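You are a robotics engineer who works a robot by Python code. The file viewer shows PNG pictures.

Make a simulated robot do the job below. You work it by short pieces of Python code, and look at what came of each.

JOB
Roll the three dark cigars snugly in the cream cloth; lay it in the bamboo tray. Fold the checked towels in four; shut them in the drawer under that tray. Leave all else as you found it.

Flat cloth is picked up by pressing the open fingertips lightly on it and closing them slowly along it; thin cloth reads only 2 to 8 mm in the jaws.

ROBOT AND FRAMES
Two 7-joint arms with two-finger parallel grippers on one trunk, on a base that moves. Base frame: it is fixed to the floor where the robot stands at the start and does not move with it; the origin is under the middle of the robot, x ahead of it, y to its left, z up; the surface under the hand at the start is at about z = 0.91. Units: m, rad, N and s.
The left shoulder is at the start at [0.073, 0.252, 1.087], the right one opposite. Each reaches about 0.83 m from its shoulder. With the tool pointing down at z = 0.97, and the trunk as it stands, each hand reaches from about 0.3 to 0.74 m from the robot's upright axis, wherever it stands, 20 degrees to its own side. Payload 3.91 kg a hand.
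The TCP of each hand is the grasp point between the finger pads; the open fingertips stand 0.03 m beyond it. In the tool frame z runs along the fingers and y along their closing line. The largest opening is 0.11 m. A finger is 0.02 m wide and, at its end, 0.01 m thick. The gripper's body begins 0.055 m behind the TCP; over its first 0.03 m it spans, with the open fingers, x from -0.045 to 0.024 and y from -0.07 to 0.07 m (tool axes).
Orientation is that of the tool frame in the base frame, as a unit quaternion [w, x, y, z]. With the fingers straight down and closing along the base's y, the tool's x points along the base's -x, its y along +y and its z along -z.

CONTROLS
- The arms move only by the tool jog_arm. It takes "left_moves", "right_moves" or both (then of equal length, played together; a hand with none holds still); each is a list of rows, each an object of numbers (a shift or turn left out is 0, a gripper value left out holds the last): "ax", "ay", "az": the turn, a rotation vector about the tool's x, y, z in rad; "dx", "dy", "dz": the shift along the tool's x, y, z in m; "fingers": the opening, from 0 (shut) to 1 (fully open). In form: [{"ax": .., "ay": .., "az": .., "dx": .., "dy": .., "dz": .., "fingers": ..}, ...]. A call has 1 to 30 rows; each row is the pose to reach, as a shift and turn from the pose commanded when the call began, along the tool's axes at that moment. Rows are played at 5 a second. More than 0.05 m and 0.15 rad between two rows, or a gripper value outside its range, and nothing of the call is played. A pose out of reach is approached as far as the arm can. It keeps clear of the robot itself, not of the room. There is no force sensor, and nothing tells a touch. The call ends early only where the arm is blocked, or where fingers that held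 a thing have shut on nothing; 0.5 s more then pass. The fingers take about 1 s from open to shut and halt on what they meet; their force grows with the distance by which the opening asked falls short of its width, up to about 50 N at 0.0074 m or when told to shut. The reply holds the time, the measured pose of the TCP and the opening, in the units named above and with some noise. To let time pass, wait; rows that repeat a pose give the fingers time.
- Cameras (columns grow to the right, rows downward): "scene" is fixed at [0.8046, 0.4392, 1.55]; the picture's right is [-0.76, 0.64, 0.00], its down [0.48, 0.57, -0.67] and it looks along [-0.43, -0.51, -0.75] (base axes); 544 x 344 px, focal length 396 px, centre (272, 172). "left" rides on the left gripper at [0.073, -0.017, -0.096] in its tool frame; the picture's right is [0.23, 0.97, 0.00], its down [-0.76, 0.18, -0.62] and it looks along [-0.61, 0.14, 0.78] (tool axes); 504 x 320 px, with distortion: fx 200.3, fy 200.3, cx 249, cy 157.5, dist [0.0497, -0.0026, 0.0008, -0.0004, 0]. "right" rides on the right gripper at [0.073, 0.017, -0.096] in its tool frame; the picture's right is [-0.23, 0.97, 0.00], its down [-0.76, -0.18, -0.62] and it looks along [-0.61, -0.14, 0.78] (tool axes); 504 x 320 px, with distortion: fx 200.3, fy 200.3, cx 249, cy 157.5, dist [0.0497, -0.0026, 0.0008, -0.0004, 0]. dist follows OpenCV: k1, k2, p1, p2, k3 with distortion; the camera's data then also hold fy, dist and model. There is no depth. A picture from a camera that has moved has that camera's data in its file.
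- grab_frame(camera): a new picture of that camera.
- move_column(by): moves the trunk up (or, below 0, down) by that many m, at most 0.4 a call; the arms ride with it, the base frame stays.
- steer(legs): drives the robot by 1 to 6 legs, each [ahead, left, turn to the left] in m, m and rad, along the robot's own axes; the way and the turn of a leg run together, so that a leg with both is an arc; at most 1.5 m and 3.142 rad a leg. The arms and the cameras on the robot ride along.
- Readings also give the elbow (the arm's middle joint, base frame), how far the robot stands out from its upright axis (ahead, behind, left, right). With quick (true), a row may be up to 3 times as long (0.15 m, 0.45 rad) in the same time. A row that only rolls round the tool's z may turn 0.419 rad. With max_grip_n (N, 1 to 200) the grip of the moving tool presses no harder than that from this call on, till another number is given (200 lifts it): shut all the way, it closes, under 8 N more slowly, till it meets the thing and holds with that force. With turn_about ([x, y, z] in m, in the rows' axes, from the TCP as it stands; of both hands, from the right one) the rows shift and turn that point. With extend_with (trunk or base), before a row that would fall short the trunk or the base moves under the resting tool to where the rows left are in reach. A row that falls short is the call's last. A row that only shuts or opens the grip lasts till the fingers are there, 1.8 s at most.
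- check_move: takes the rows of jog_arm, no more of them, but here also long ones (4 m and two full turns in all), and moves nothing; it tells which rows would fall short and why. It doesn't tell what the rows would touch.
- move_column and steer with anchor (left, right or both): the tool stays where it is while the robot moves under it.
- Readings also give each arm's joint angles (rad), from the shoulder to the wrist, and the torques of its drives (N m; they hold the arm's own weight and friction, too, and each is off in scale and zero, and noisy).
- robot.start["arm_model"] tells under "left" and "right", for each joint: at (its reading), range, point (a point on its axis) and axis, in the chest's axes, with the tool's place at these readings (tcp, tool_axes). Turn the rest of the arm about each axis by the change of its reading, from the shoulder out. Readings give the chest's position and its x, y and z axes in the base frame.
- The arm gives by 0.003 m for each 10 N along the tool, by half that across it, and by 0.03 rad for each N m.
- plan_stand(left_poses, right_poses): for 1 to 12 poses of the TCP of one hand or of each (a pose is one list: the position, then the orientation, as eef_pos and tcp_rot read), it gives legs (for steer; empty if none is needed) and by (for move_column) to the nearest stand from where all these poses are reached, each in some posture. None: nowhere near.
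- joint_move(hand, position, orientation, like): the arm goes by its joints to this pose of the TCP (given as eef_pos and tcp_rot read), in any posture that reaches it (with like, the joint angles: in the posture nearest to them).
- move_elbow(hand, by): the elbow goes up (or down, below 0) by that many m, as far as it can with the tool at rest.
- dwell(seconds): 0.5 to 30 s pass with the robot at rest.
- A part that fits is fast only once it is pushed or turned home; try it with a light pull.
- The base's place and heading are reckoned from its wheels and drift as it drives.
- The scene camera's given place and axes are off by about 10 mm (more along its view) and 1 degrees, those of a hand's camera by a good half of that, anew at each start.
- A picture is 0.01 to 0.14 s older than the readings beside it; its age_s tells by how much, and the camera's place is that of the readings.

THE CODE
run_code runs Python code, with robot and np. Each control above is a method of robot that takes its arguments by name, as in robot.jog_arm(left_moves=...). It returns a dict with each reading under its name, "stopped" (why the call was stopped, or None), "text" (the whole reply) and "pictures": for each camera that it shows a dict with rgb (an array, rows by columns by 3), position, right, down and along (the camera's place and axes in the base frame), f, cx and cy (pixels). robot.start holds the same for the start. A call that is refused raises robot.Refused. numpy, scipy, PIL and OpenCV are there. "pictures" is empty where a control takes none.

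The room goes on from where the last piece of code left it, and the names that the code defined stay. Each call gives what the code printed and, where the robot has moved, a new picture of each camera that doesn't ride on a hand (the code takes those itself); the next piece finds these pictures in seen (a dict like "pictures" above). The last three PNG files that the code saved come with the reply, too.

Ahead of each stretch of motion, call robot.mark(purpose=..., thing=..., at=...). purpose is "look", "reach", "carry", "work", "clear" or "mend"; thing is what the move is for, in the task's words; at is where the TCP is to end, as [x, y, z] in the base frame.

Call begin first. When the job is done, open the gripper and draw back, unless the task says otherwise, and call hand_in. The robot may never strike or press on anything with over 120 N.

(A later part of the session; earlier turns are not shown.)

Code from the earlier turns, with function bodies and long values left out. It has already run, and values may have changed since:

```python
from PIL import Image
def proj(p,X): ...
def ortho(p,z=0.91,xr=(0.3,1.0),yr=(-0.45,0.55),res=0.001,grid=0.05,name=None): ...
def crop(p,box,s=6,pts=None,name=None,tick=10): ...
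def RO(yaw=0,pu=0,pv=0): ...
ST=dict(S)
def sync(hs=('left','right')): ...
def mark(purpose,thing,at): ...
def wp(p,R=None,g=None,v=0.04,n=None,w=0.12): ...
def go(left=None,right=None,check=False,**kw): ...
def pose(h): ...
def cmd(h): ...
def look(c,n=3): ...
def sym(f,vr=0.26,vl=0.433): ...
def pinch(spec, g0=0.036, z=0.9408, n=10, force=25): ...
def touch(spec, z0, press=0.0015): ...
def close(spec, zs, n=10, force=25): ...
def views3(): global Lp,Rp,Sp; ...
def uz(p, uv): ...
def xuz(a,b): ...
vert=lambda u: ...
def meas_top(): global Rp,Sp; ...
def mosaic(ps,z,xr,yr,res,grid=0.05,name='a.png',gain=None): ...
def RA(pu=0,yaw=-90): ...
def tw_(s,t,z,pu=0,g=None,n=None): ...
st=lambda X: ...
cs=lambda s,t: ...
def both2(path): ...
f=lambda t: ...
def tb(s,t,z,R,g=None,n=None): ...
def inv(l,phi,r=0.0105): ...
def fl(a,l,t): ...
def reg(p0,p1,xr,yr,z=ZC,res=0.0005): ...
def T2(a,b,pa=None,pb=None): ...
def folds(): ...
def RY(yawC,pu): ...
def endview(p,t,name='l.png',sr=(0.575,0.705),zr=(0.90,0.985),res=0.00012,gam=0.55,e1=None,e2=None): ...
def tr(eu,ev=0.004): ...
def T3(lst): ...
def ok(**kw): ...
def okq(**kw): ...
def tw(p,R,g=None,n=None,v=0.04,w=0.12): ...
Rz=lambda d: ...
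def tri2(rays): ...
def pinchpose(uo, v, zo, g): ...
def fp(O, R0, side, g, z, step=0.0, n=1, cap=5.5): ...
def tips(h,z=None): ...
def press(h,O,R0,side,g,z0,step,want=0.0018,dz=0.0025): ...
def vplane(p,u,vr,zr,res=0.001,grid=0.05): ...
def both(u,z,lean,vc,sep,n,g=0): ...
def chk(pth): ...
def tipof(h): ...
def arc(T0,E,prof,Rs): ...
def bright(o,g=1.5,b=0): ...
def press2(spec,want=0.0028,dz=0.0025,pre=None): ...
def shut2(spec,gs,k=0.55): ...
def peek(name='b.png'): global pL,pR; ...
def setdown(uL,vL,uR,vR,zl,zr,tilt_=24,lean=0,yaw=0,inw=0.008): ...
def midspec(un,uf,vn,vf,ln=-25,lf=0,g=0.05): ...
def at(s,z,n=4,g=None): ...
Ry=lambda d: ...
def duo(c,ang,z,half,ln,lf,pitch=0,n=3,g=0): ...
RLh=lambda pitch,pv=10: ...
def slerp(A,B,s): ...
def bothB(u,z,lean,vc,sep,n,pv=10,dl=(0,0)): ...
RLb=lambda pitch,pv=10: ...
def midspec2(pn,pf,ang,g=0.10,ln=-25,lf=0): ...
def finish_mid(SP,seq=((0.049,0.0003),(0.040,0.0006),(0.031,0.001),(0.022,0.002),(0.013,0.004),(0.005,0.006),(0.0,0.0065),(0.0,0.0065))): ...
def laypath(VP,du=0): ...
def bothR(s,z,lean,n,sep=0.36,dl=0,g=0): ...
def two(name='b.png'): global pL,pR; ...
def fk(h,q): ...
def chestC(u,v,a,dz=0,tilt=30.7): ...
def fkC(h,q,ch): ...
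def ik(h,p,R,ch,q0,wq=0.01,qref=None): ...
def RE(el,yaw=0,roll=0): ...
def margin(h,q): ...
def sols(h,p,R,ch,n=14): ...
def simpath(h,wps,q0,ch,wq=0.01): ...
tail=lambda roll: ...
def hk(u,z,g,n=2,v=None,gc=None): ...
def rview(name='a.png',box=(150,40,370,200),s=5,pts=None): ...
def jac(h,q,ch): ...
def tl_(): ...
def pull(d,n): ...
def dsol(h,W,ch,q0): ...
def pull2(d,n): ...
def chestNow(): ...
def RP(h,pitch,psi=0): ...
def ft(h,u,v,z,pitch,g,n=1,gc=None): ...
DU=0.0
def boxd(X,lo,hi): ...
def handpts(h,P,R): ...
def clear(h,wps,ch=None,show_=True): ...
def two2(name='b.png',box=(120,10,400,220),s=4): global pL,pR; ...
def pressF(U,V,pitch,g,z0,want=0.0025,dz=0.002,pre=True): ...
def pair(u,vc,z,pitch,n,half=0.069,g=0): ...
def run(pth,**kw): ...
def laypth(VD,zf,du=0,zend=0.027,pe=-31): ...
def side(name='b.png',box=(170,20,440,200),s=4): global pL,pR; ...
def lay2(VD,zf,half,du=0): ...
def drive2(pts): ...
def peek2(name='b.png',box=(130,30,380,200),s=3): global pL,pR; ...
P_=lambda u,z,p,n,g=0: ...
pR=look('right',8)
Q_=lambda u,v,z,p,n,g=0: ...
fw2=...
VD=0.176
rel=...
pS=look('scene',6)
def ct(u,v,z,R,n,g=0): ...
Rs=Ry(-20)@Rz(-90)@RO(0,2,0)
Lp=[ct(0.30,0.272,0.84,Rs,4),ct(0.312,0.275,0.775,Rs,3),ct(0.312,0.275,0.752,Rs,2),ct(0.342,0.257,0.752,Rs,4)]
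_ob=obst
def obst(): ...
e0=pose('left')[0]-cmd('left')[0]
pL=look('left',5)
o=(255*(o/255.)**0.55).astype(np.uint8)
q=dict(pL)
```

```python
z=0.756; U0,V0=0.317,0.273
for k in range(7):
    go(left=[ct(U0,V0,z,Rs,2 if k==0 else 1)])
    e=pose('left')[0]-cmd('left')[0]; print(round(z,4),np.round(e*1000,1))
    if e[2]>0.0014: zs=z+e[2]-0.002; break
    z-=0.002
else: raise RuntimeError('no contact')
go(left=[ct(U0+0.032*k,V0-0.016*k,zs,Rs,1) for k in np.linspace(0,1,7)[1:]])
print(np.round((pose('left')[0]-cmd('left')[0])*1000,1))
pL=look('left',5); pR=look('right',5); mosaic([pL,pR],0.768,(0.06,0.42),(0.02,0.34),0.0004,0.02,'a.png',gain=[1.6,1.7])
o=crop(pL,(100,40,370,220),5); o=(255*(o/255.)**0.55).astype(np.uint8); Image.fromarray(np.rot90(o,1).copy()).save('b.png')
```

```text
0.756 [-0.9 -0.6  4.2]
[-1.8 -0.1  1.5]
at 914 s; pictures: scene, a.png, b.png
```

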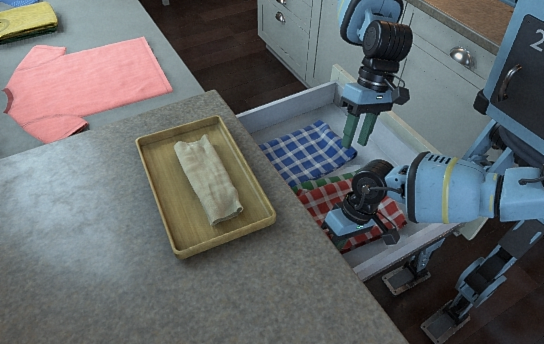

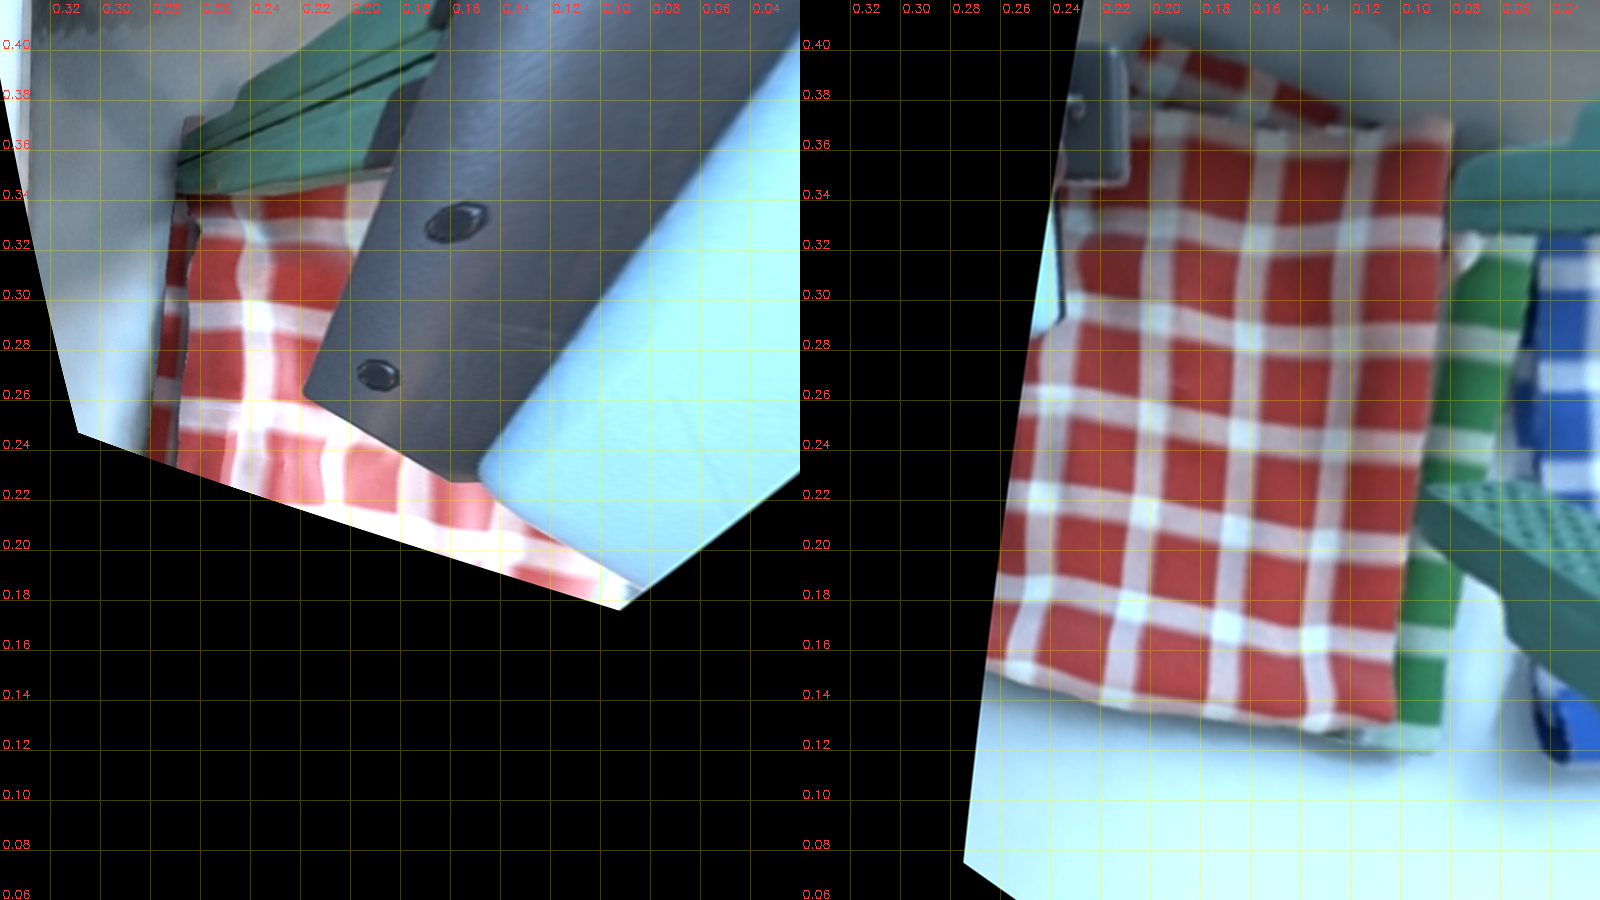

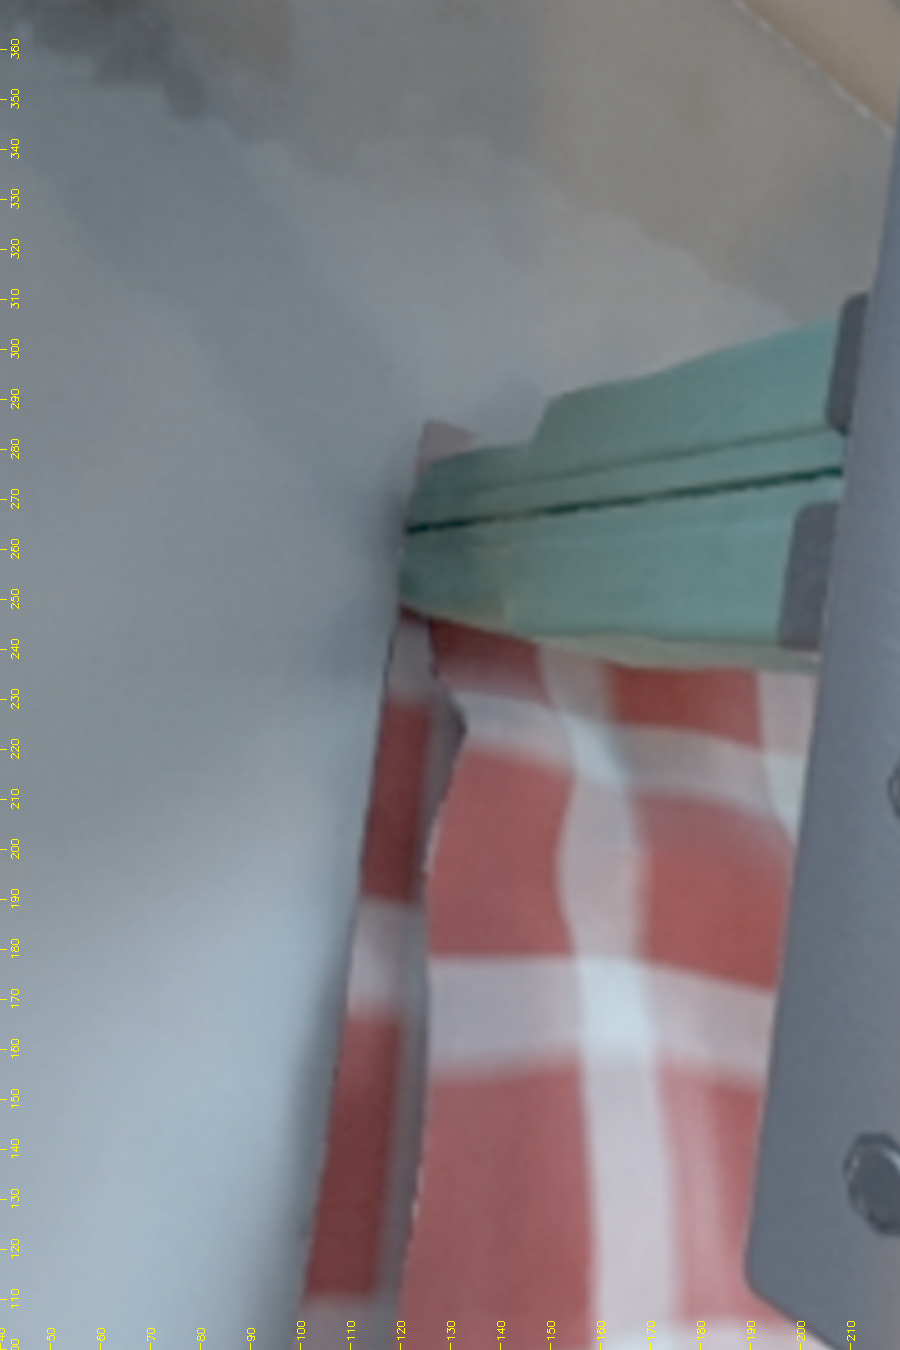

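```python
mark('mend','red checked towel (square the top half)',[0.30,0.275,0.79])
Ua,Va=U0+0.032,V0-0.016; Ub,Vb=U0-0.004,V0+0.002
go(left=[ct(Ua+(Ub-Ua)*k,Va+(Vb-Va)*k,zs,Rs,1) for k in np.linspace(0,1,7)[1:]])
print(np.round((pose('left')[0]-cmd('left')[0])*1000,1))
pL=look('left',5); pR=look('right',5); mosaic([pL,pR],0.772,(0.06,0.42),(0.0,0.32),0.0004,0.02,'a.png',gain=[1.6,1.7])
pS=look('scene',6); o=crop(pS,(270,140,420,260),7); o=(255*(o/255.)**0.6).astype(np.uint8); Image.fromarray(o).save('c.png')
```

```text
[ 0.6 -1.6  2.2]
at 915 s; pictures: scene, a.png, c.png
```

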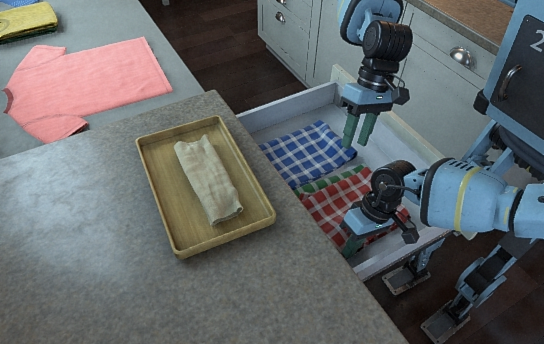

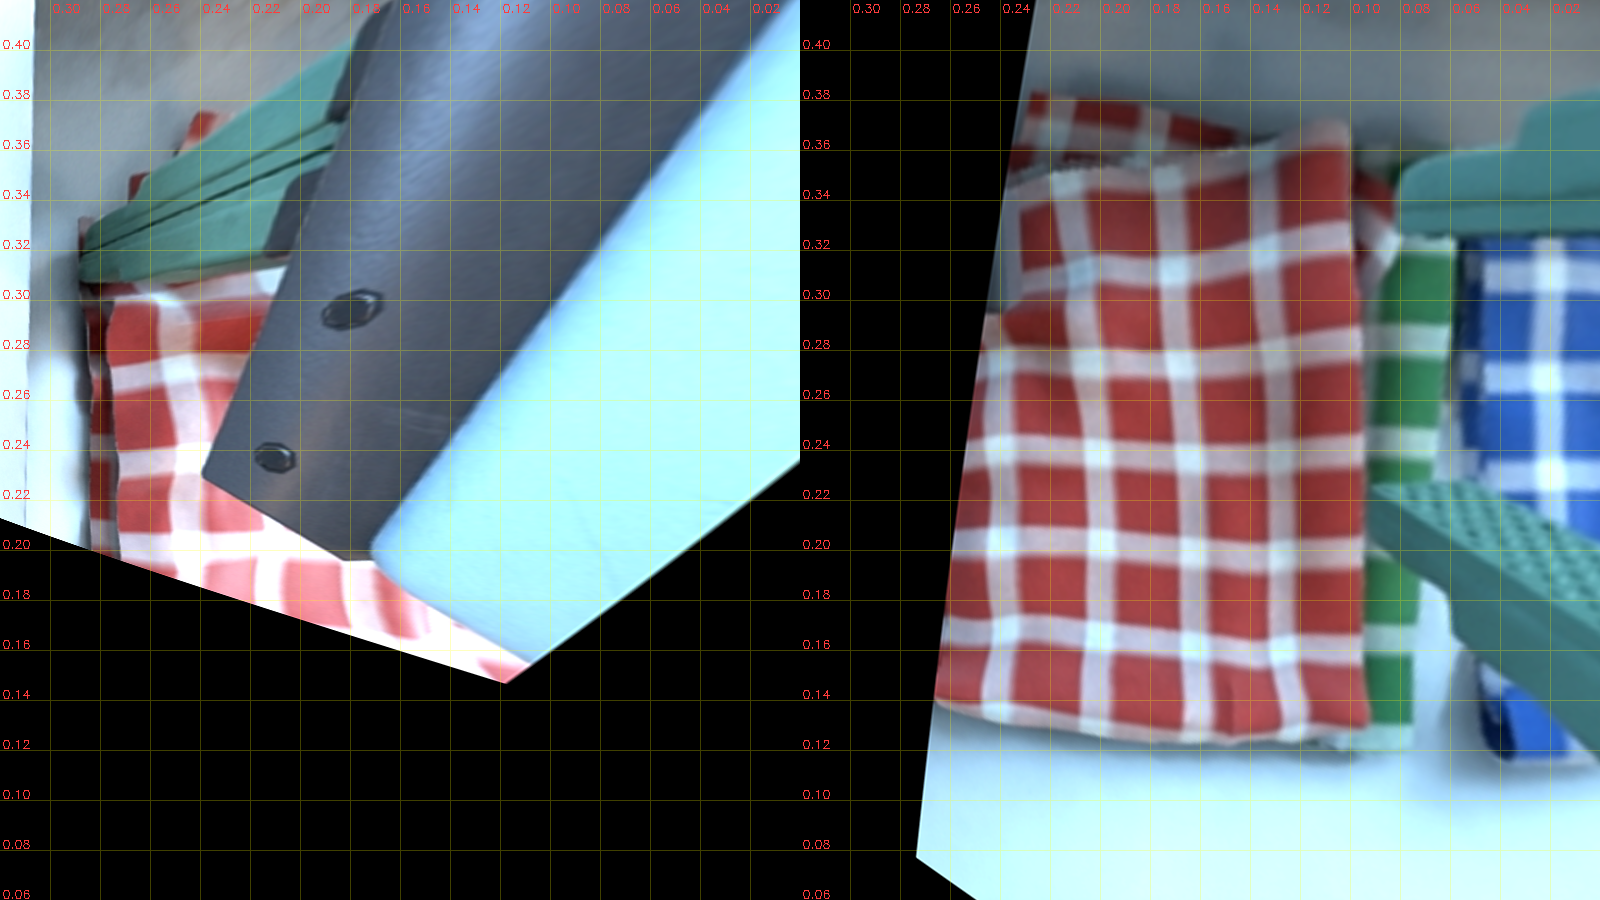

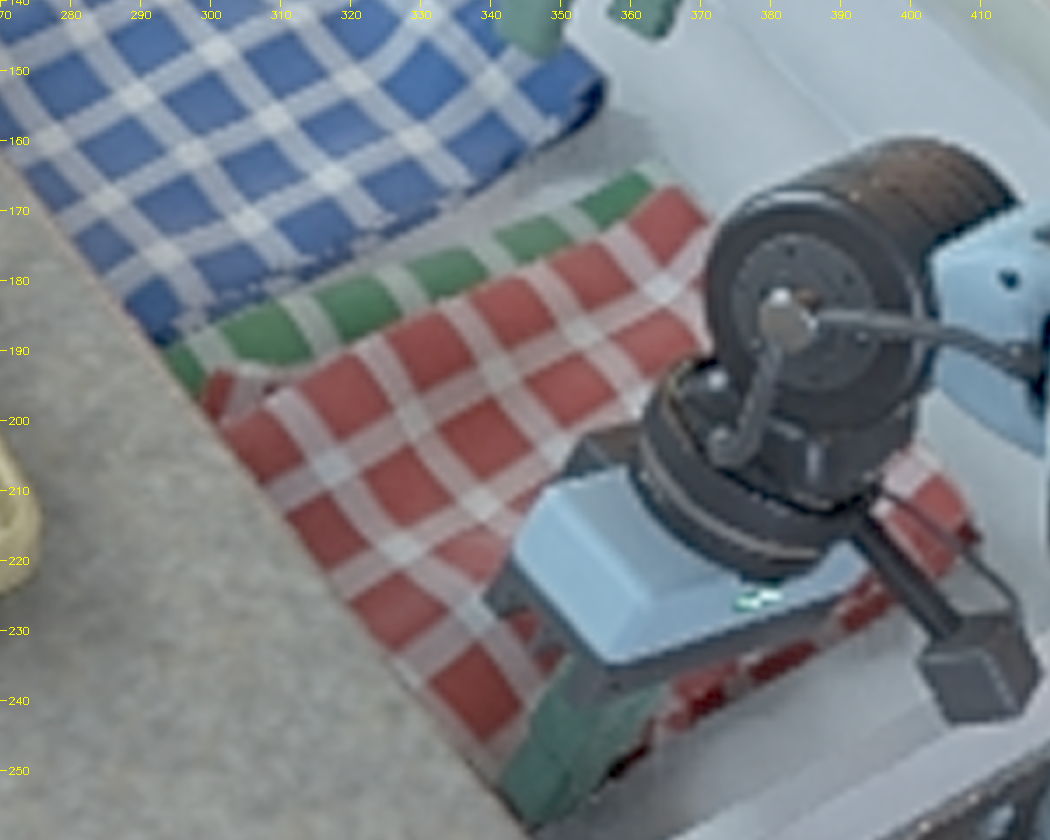

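```python
sync(['right'])
PN={'right':dict(O=np.array([0.321,0.087]),R=Rz(-85.5)@RO(0,4,0),side=1,g=0.10,z=0.768,step=-0.002)}
Rp=[at(PN['right'],0.86,4),at(PN['right'],0.805,3)]
print(okq(right=Rp+[at(PN['right'],0.76,2)])); clear('right',Rp+[at(PN['right'],0.76,2)])
mark('mend','red checked towel (hold the lower layers)',[0.27,0.083,0.795])
go(right=Rp)
print(np.round((pose('right')[0]-cmd('right')[0])*1000,1))
pR=look('right',5); o=crop(pR,(130,40,380,200),5,pts=proj(pR,tips('right',0.775))); o=(255*(o/255.)**0.55).astype(np.uint8); Image.fromarray(np.rot90(o,1).copy()).save('b.png')
q=dict(pR); q['rgb']=np.clip(pR['rgb']*1.9,0,255); ortho(q,0.782,(0.18,0.40),(0.02,0.16),0.00025,0.01,'a.png')
```

```text
OK
right 9 {}
[ 0.9 -0.5 -1.2]
at 917 s; pictures: scene, b.png, a.png
```

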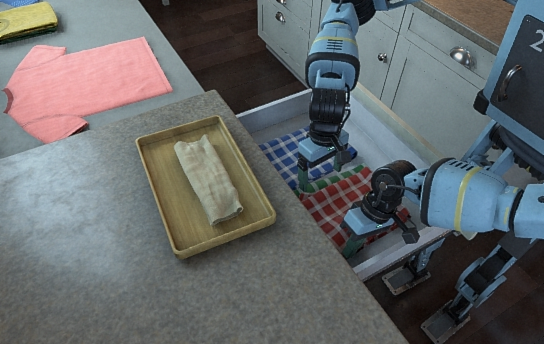

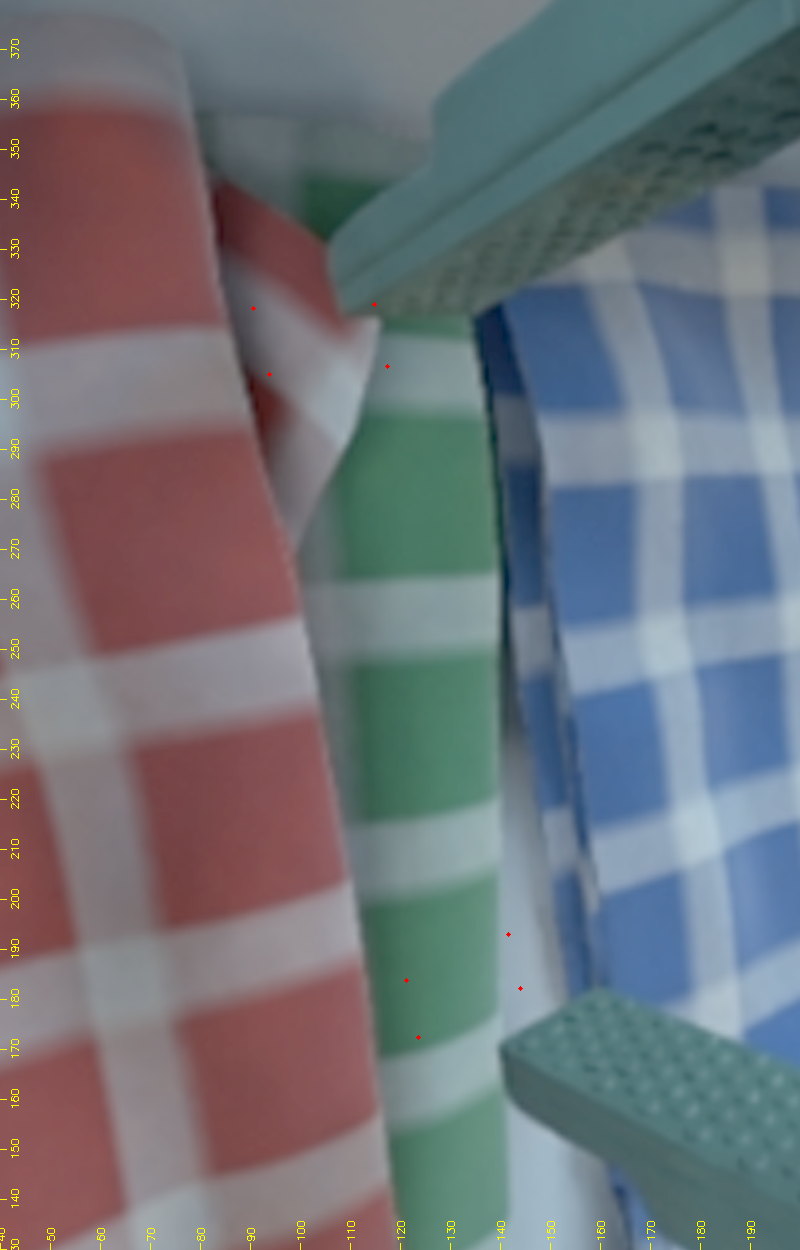

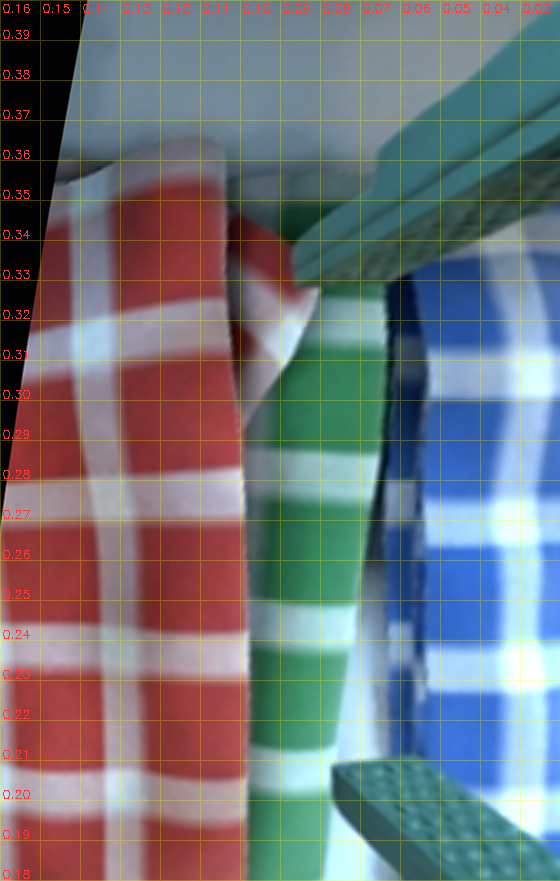

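```python
PN['right'].update(O=np.array([0.322,0.090]),R=Rz(-86.5)@RO(0,4,0),z=0.767)
sync(['right'])
press2(PN,want=0.0028); print(PN['right']['z'])
go(right=[at(PN['right'],PN['right']['z'],1)])
mark('mend','red checked towel (square the top half)',[0.335,0.258,0.79])
Rs2=Ry(-22)@Rz(-90)@RO(0,-3,0)
Uc,Vc=U0+0.030,V0-0.016
go(left=[ct(Ub+(Uc-Ub)*k,Vb+(Vc-Vb)*k,zs,Rs,1) for k in np.linspace(0,1,8)[1:]])
print(np.round((pose('left')[0]-cmd('left')[0])*1000,1),np.round((pose('right')[0]-cmd('right')[0])*1000,1))
pL=look('left',5); pR=look('right',5); mosaic([pL,pR],0.772,(0.06,0.42),(0.0,0.32),0.0004,0.02,'a.png',gain=[1.6,1.9])
pS=look('scene',6); o=crop(pS,(270,140,420,260),7); o=(255*(o/255.)**0.6).astype(np.uint8); Image.fromarray(o).save('c.png')
```

```text
right z 0.7670 give 1.6
0.7658150327103271
[-1.3 -0.1  1.5] [-0.9 -0.3  1.3]
at 920 s; pictures: scene, a.png, c.png
```

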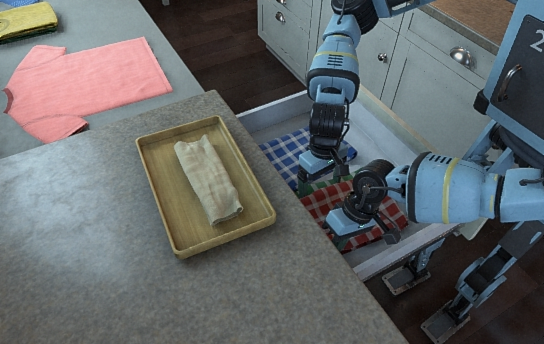

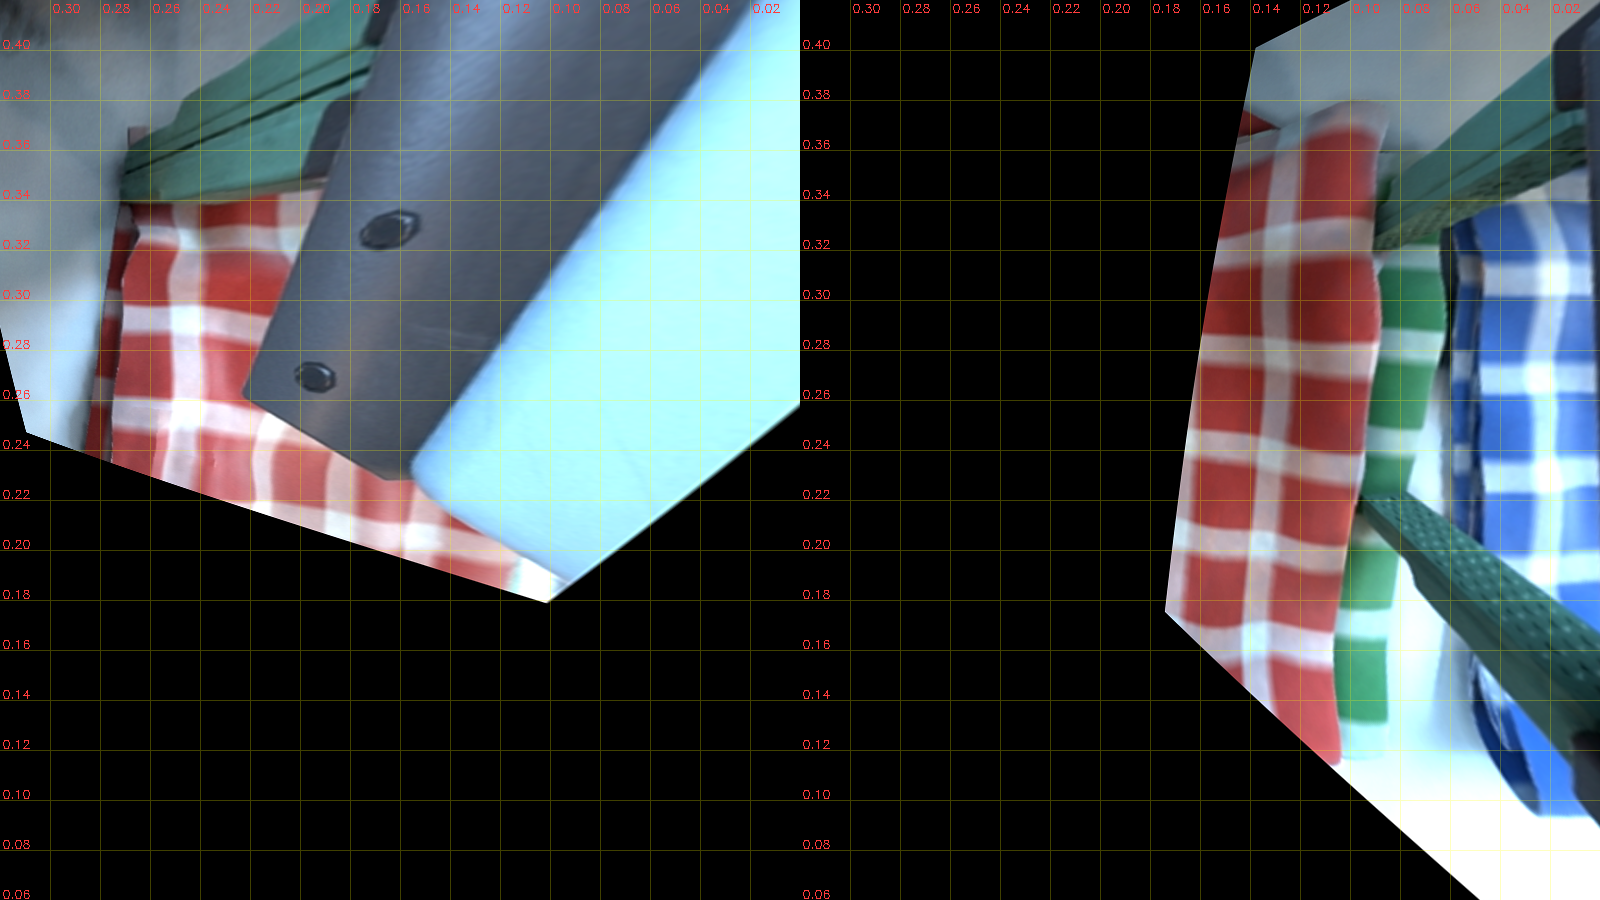

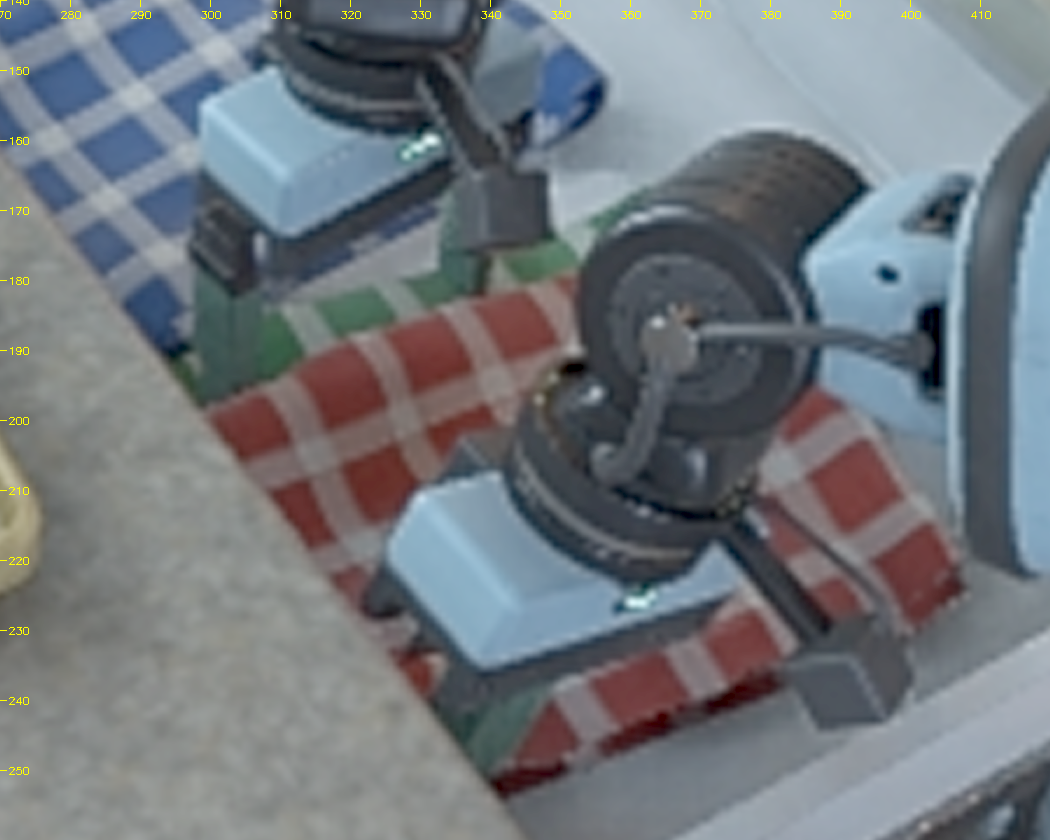

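```python
print(PN)
for h in ['left','right']:
    print(h,pose(h),tipof(h) if 'tipof' in globals() else None)
```

```text
{'right': {'O': array([0.322, 0.09 ]), 'R': array([[-0.0609,  0.9981, -0.0043],
       [ 0.9957,  0.061 ,  0.0696],
       [ 0.0698,  0.    , -0.9976]]), 'side': 1, 'g': 0.1, 'z': np.float64(0.7658150327103271), 'step': -0.002}}
left (array([0.3448, 0.2559, 0.7917]), array([[-0.0094,  0.9391,  0.3435],
       [ 0.9993, -0.0032,  0.0361],
       [ 0.035 ,  0.3436, -0.9385]])) [0.3564 0.257  0.762 ]
right (array([0.2708, 0.0845, 0.7988]), array([[-0.0649,  0.9977,  0.0194],
       [ 0.9955,  0.0634,  0.0708],
       [ 0.0695,  0.0239, -0.9973]])) [0.2721 0.0869 0.7676]
at 920 s; pictures: none, as the robot has not moved
```

```python
print(ST.keys())
print(cmd('left'),cmd('right'))
```

```text
dict_keys(['stopped', 'text', 'clock', 'left_eef_pos', 'left_tcp_rot', 'left_finger_gap', 'left_joint angles', 'left_joint torques', 'left_elbow', 'right_eef_pos', 'right_tcp_rot', 'right_finger_gap', 'right_joint angles', 'right_joint torques', 'right_elbow', 'trunk travel left (down, up)', 'robot x, y, heading', 'stands out', 'chest position', 'chest axes', 'pictures', 'arm_model', "left joints allow a turn about the tool's z of", "right joints allow a turn about the tool's z of", 'left hand out of reach, approached as far as the arm can', 'stopped in row 7 (right hand)', 'stopped in row 6 (right hand)'])
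(array([0.3461, 0.256 , 0.7902]), array([[-0.0119,  0.9397,  0.3418],
       [ 0.9994,  0.    ,  0.0349],
       [ 0.0328,  0.342 , -0.9391]])) (array([0.2717, 0.0848, 0.7975]), array([[-0.0622,  0.998 ,  0.0138],
       [ 0.9956,  0.061 ,  0.0707],
       [ 0.0697,  0.0182, -0.9974]]))
at 920 s; pictures: none, as the robot has not moved
```

```python
Rs_=cmd('left')[1]; Rr_=cmd('right')[1]
pl_,_=cmd('left'); pr_,_=cmd('right')
L=[wp(pl_+[-0.006,0,0.03],Rs_,0,n=3), wp([0.27,0.27,0.93],Rs_,0.03,n=4)]
Rr=[wp(pr_+[0,0,0.025],Rr_,0.10,n=3), wp([0.24,0.03,0.95],Rr_,0.06,n=4)]
print(okq(left=L,right=Rr)); clear('left',L); clear('right',Rr)
```

```text
OK
left 7 {('sideL', 'hand'): (0.034, 0), ('counter', 'hand'): (0.012, 0)}
right 7 {}
at 920 s; pictures: scene
```

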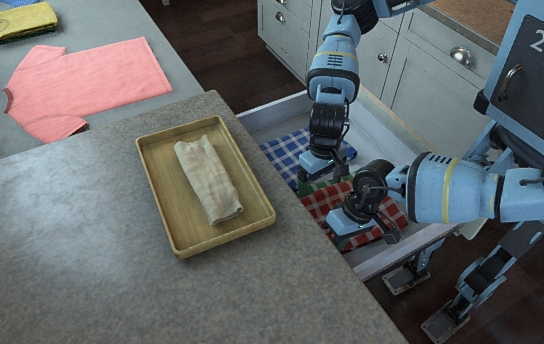

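```python
mark('clear','red checked towel',[0.27,0.27,0.93])
go(left=L,right=Rr)
pL=look('left',4); pR=look('right',4); pS=look('scene',3)
mosaic([pL,pR,pS],0.78,(0.02,0.44),(-0.2,0.38),0.001,0.05,'a.png',gain=[1.2,1.5,1.2])
Image.fromarray(np.concatenate([bright(crop(pL,(0,0,504,320),2),1.15),bright(crop(pR,(0,0,504,320),2),1.45)],0)).save('b.png')
```

```text
at 923 s; pictures: scene, a.png, b.png
```

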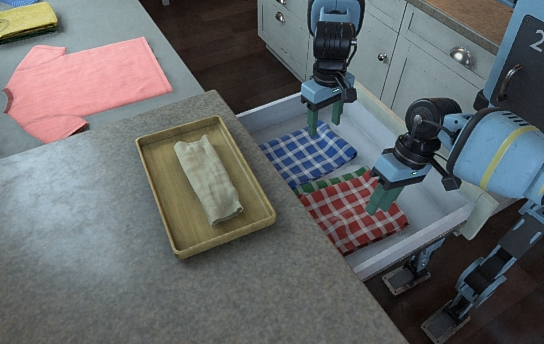

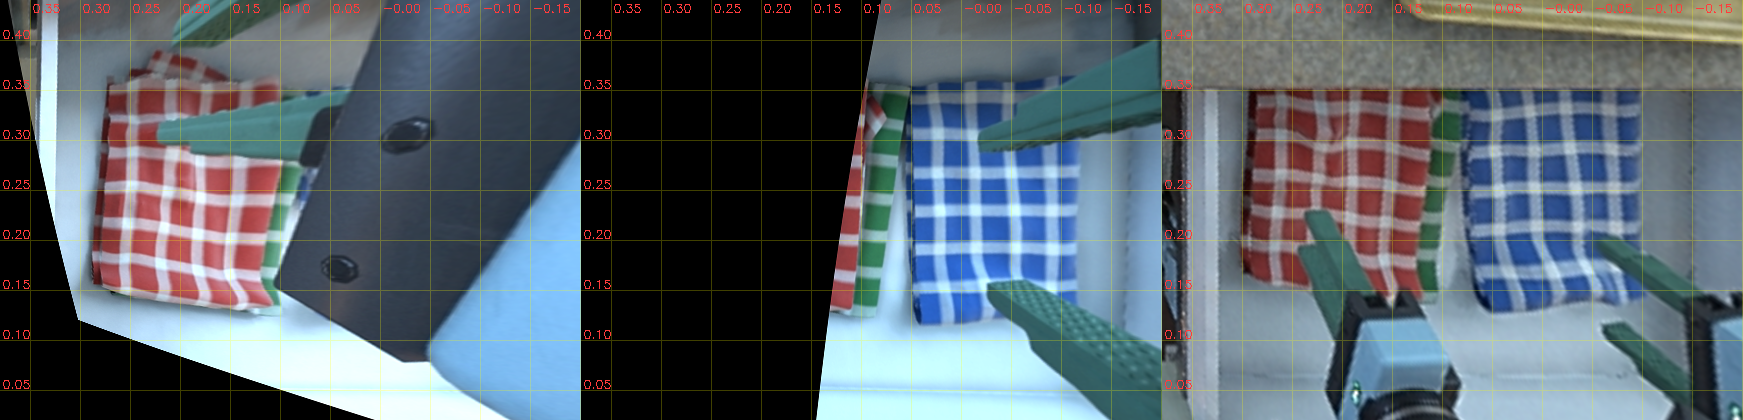

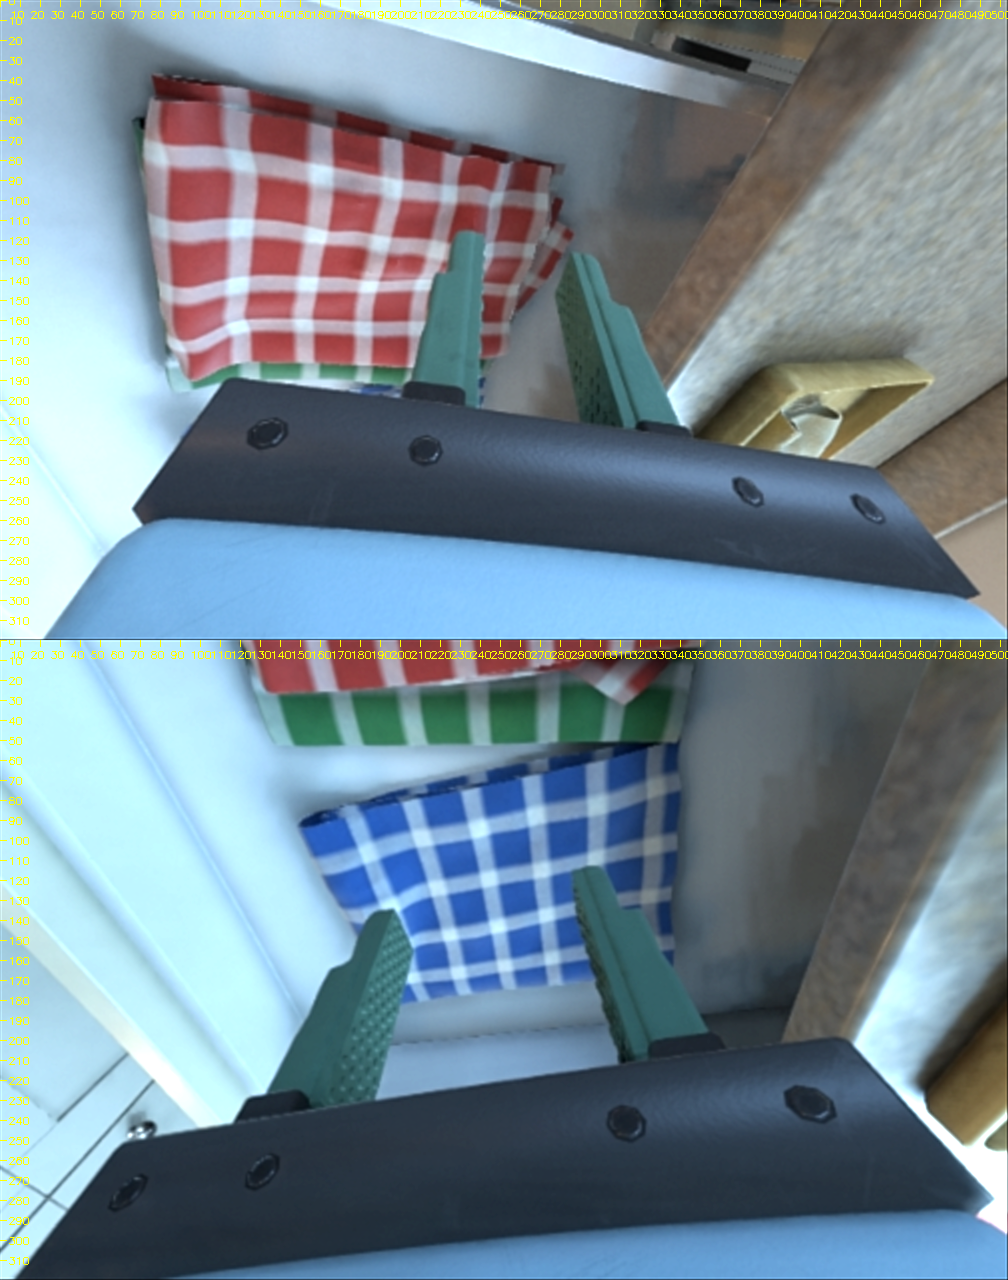

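```python
Image.fromarray(np.concatenate([bright(crop(pL,(220,60,320,190),8),1.3)],0)).save('b.png')
Image.fromarray(bright(crop(pR,(240,0,370,70),8),1.6)).save('c.png')
mosaic([pL],0.78,(0.08,0.44),(0.04,0.34),0.0004,0.05,'a.png',gain=[1.2])
```

```text
at 923 s; pictures: b.png, c.png, a.png
```

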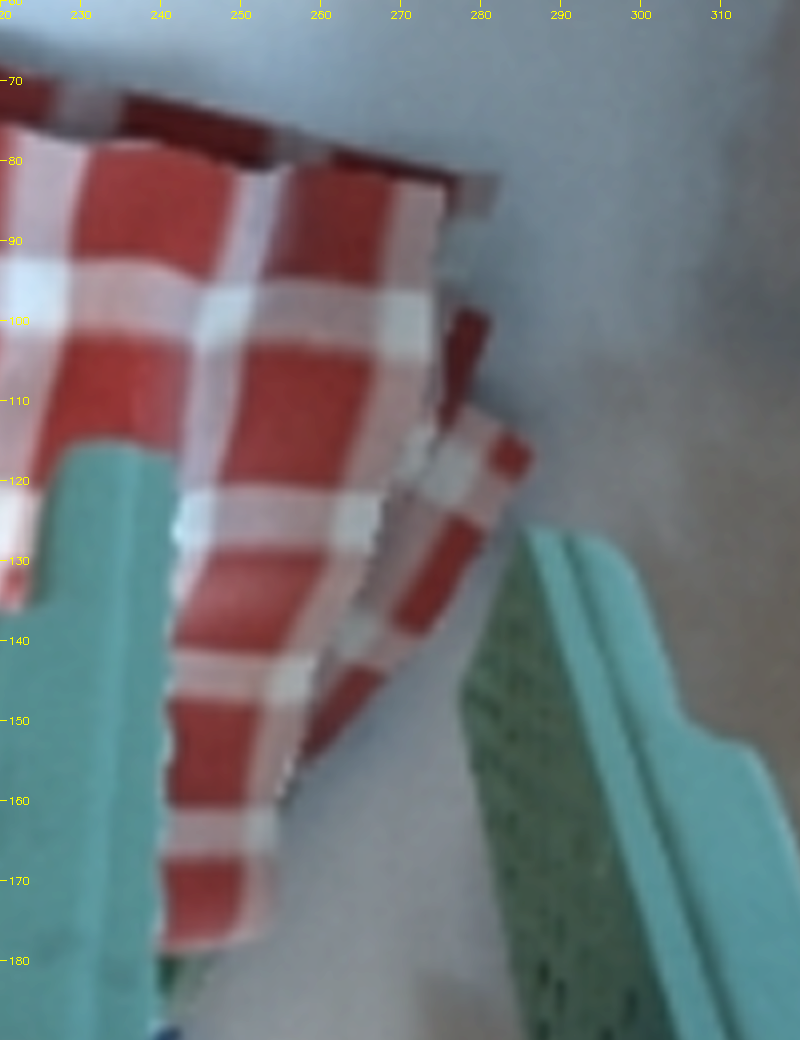

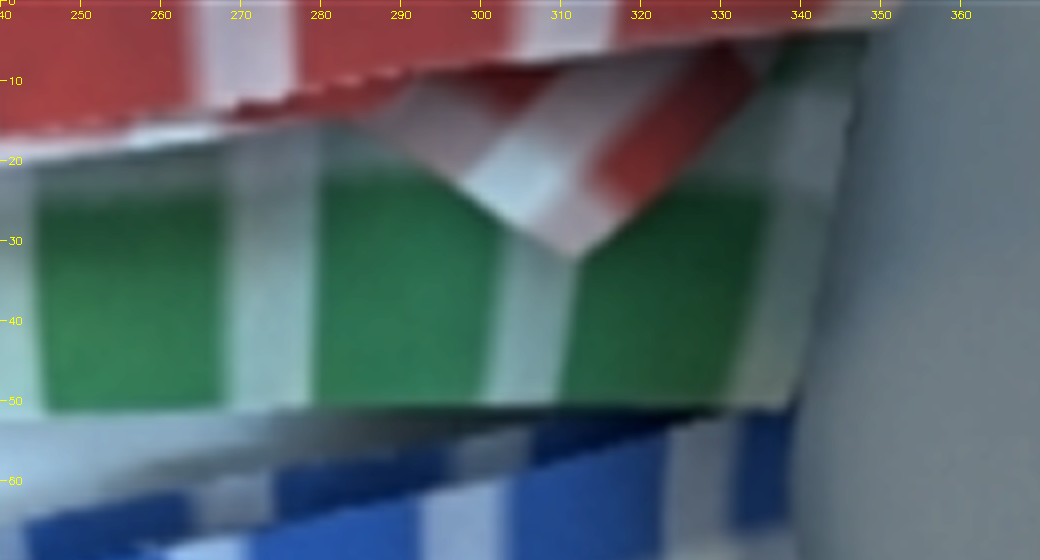

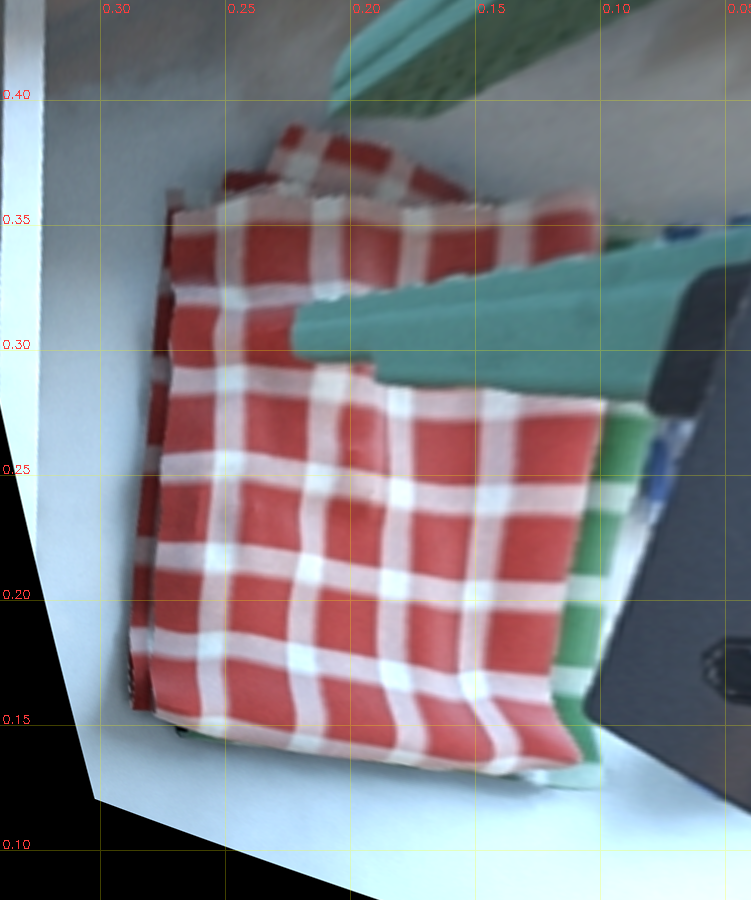

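```python
mosaic([pR,pS],0.778,(0.10,0.40),(0.02,0.20),0.0003,0.05,'a.png',gain=[1.6,1.3])
p0=robot.start['pictures']['scene']
Image.fromarray(bright(crop(p0,(0,0,544,344),2),1.2)).save('b.png')
Image.fromarray(bright(crop(pS,(280,150,430,270),8),1.3)).save('c.png')
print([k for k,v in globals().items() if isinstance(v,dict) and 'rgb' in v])
```

```text
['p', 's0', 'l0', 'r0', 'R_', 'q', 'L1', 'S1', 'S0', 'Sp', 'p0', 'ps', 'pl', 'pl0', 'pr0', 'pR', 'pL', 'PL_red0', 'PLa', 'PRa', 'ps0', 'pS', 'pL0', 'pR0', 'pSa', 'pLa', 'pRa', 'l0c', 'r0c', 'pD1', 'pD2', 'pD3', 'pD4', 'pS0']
at 923 s; pictures: a.png, b.png, c.png
```

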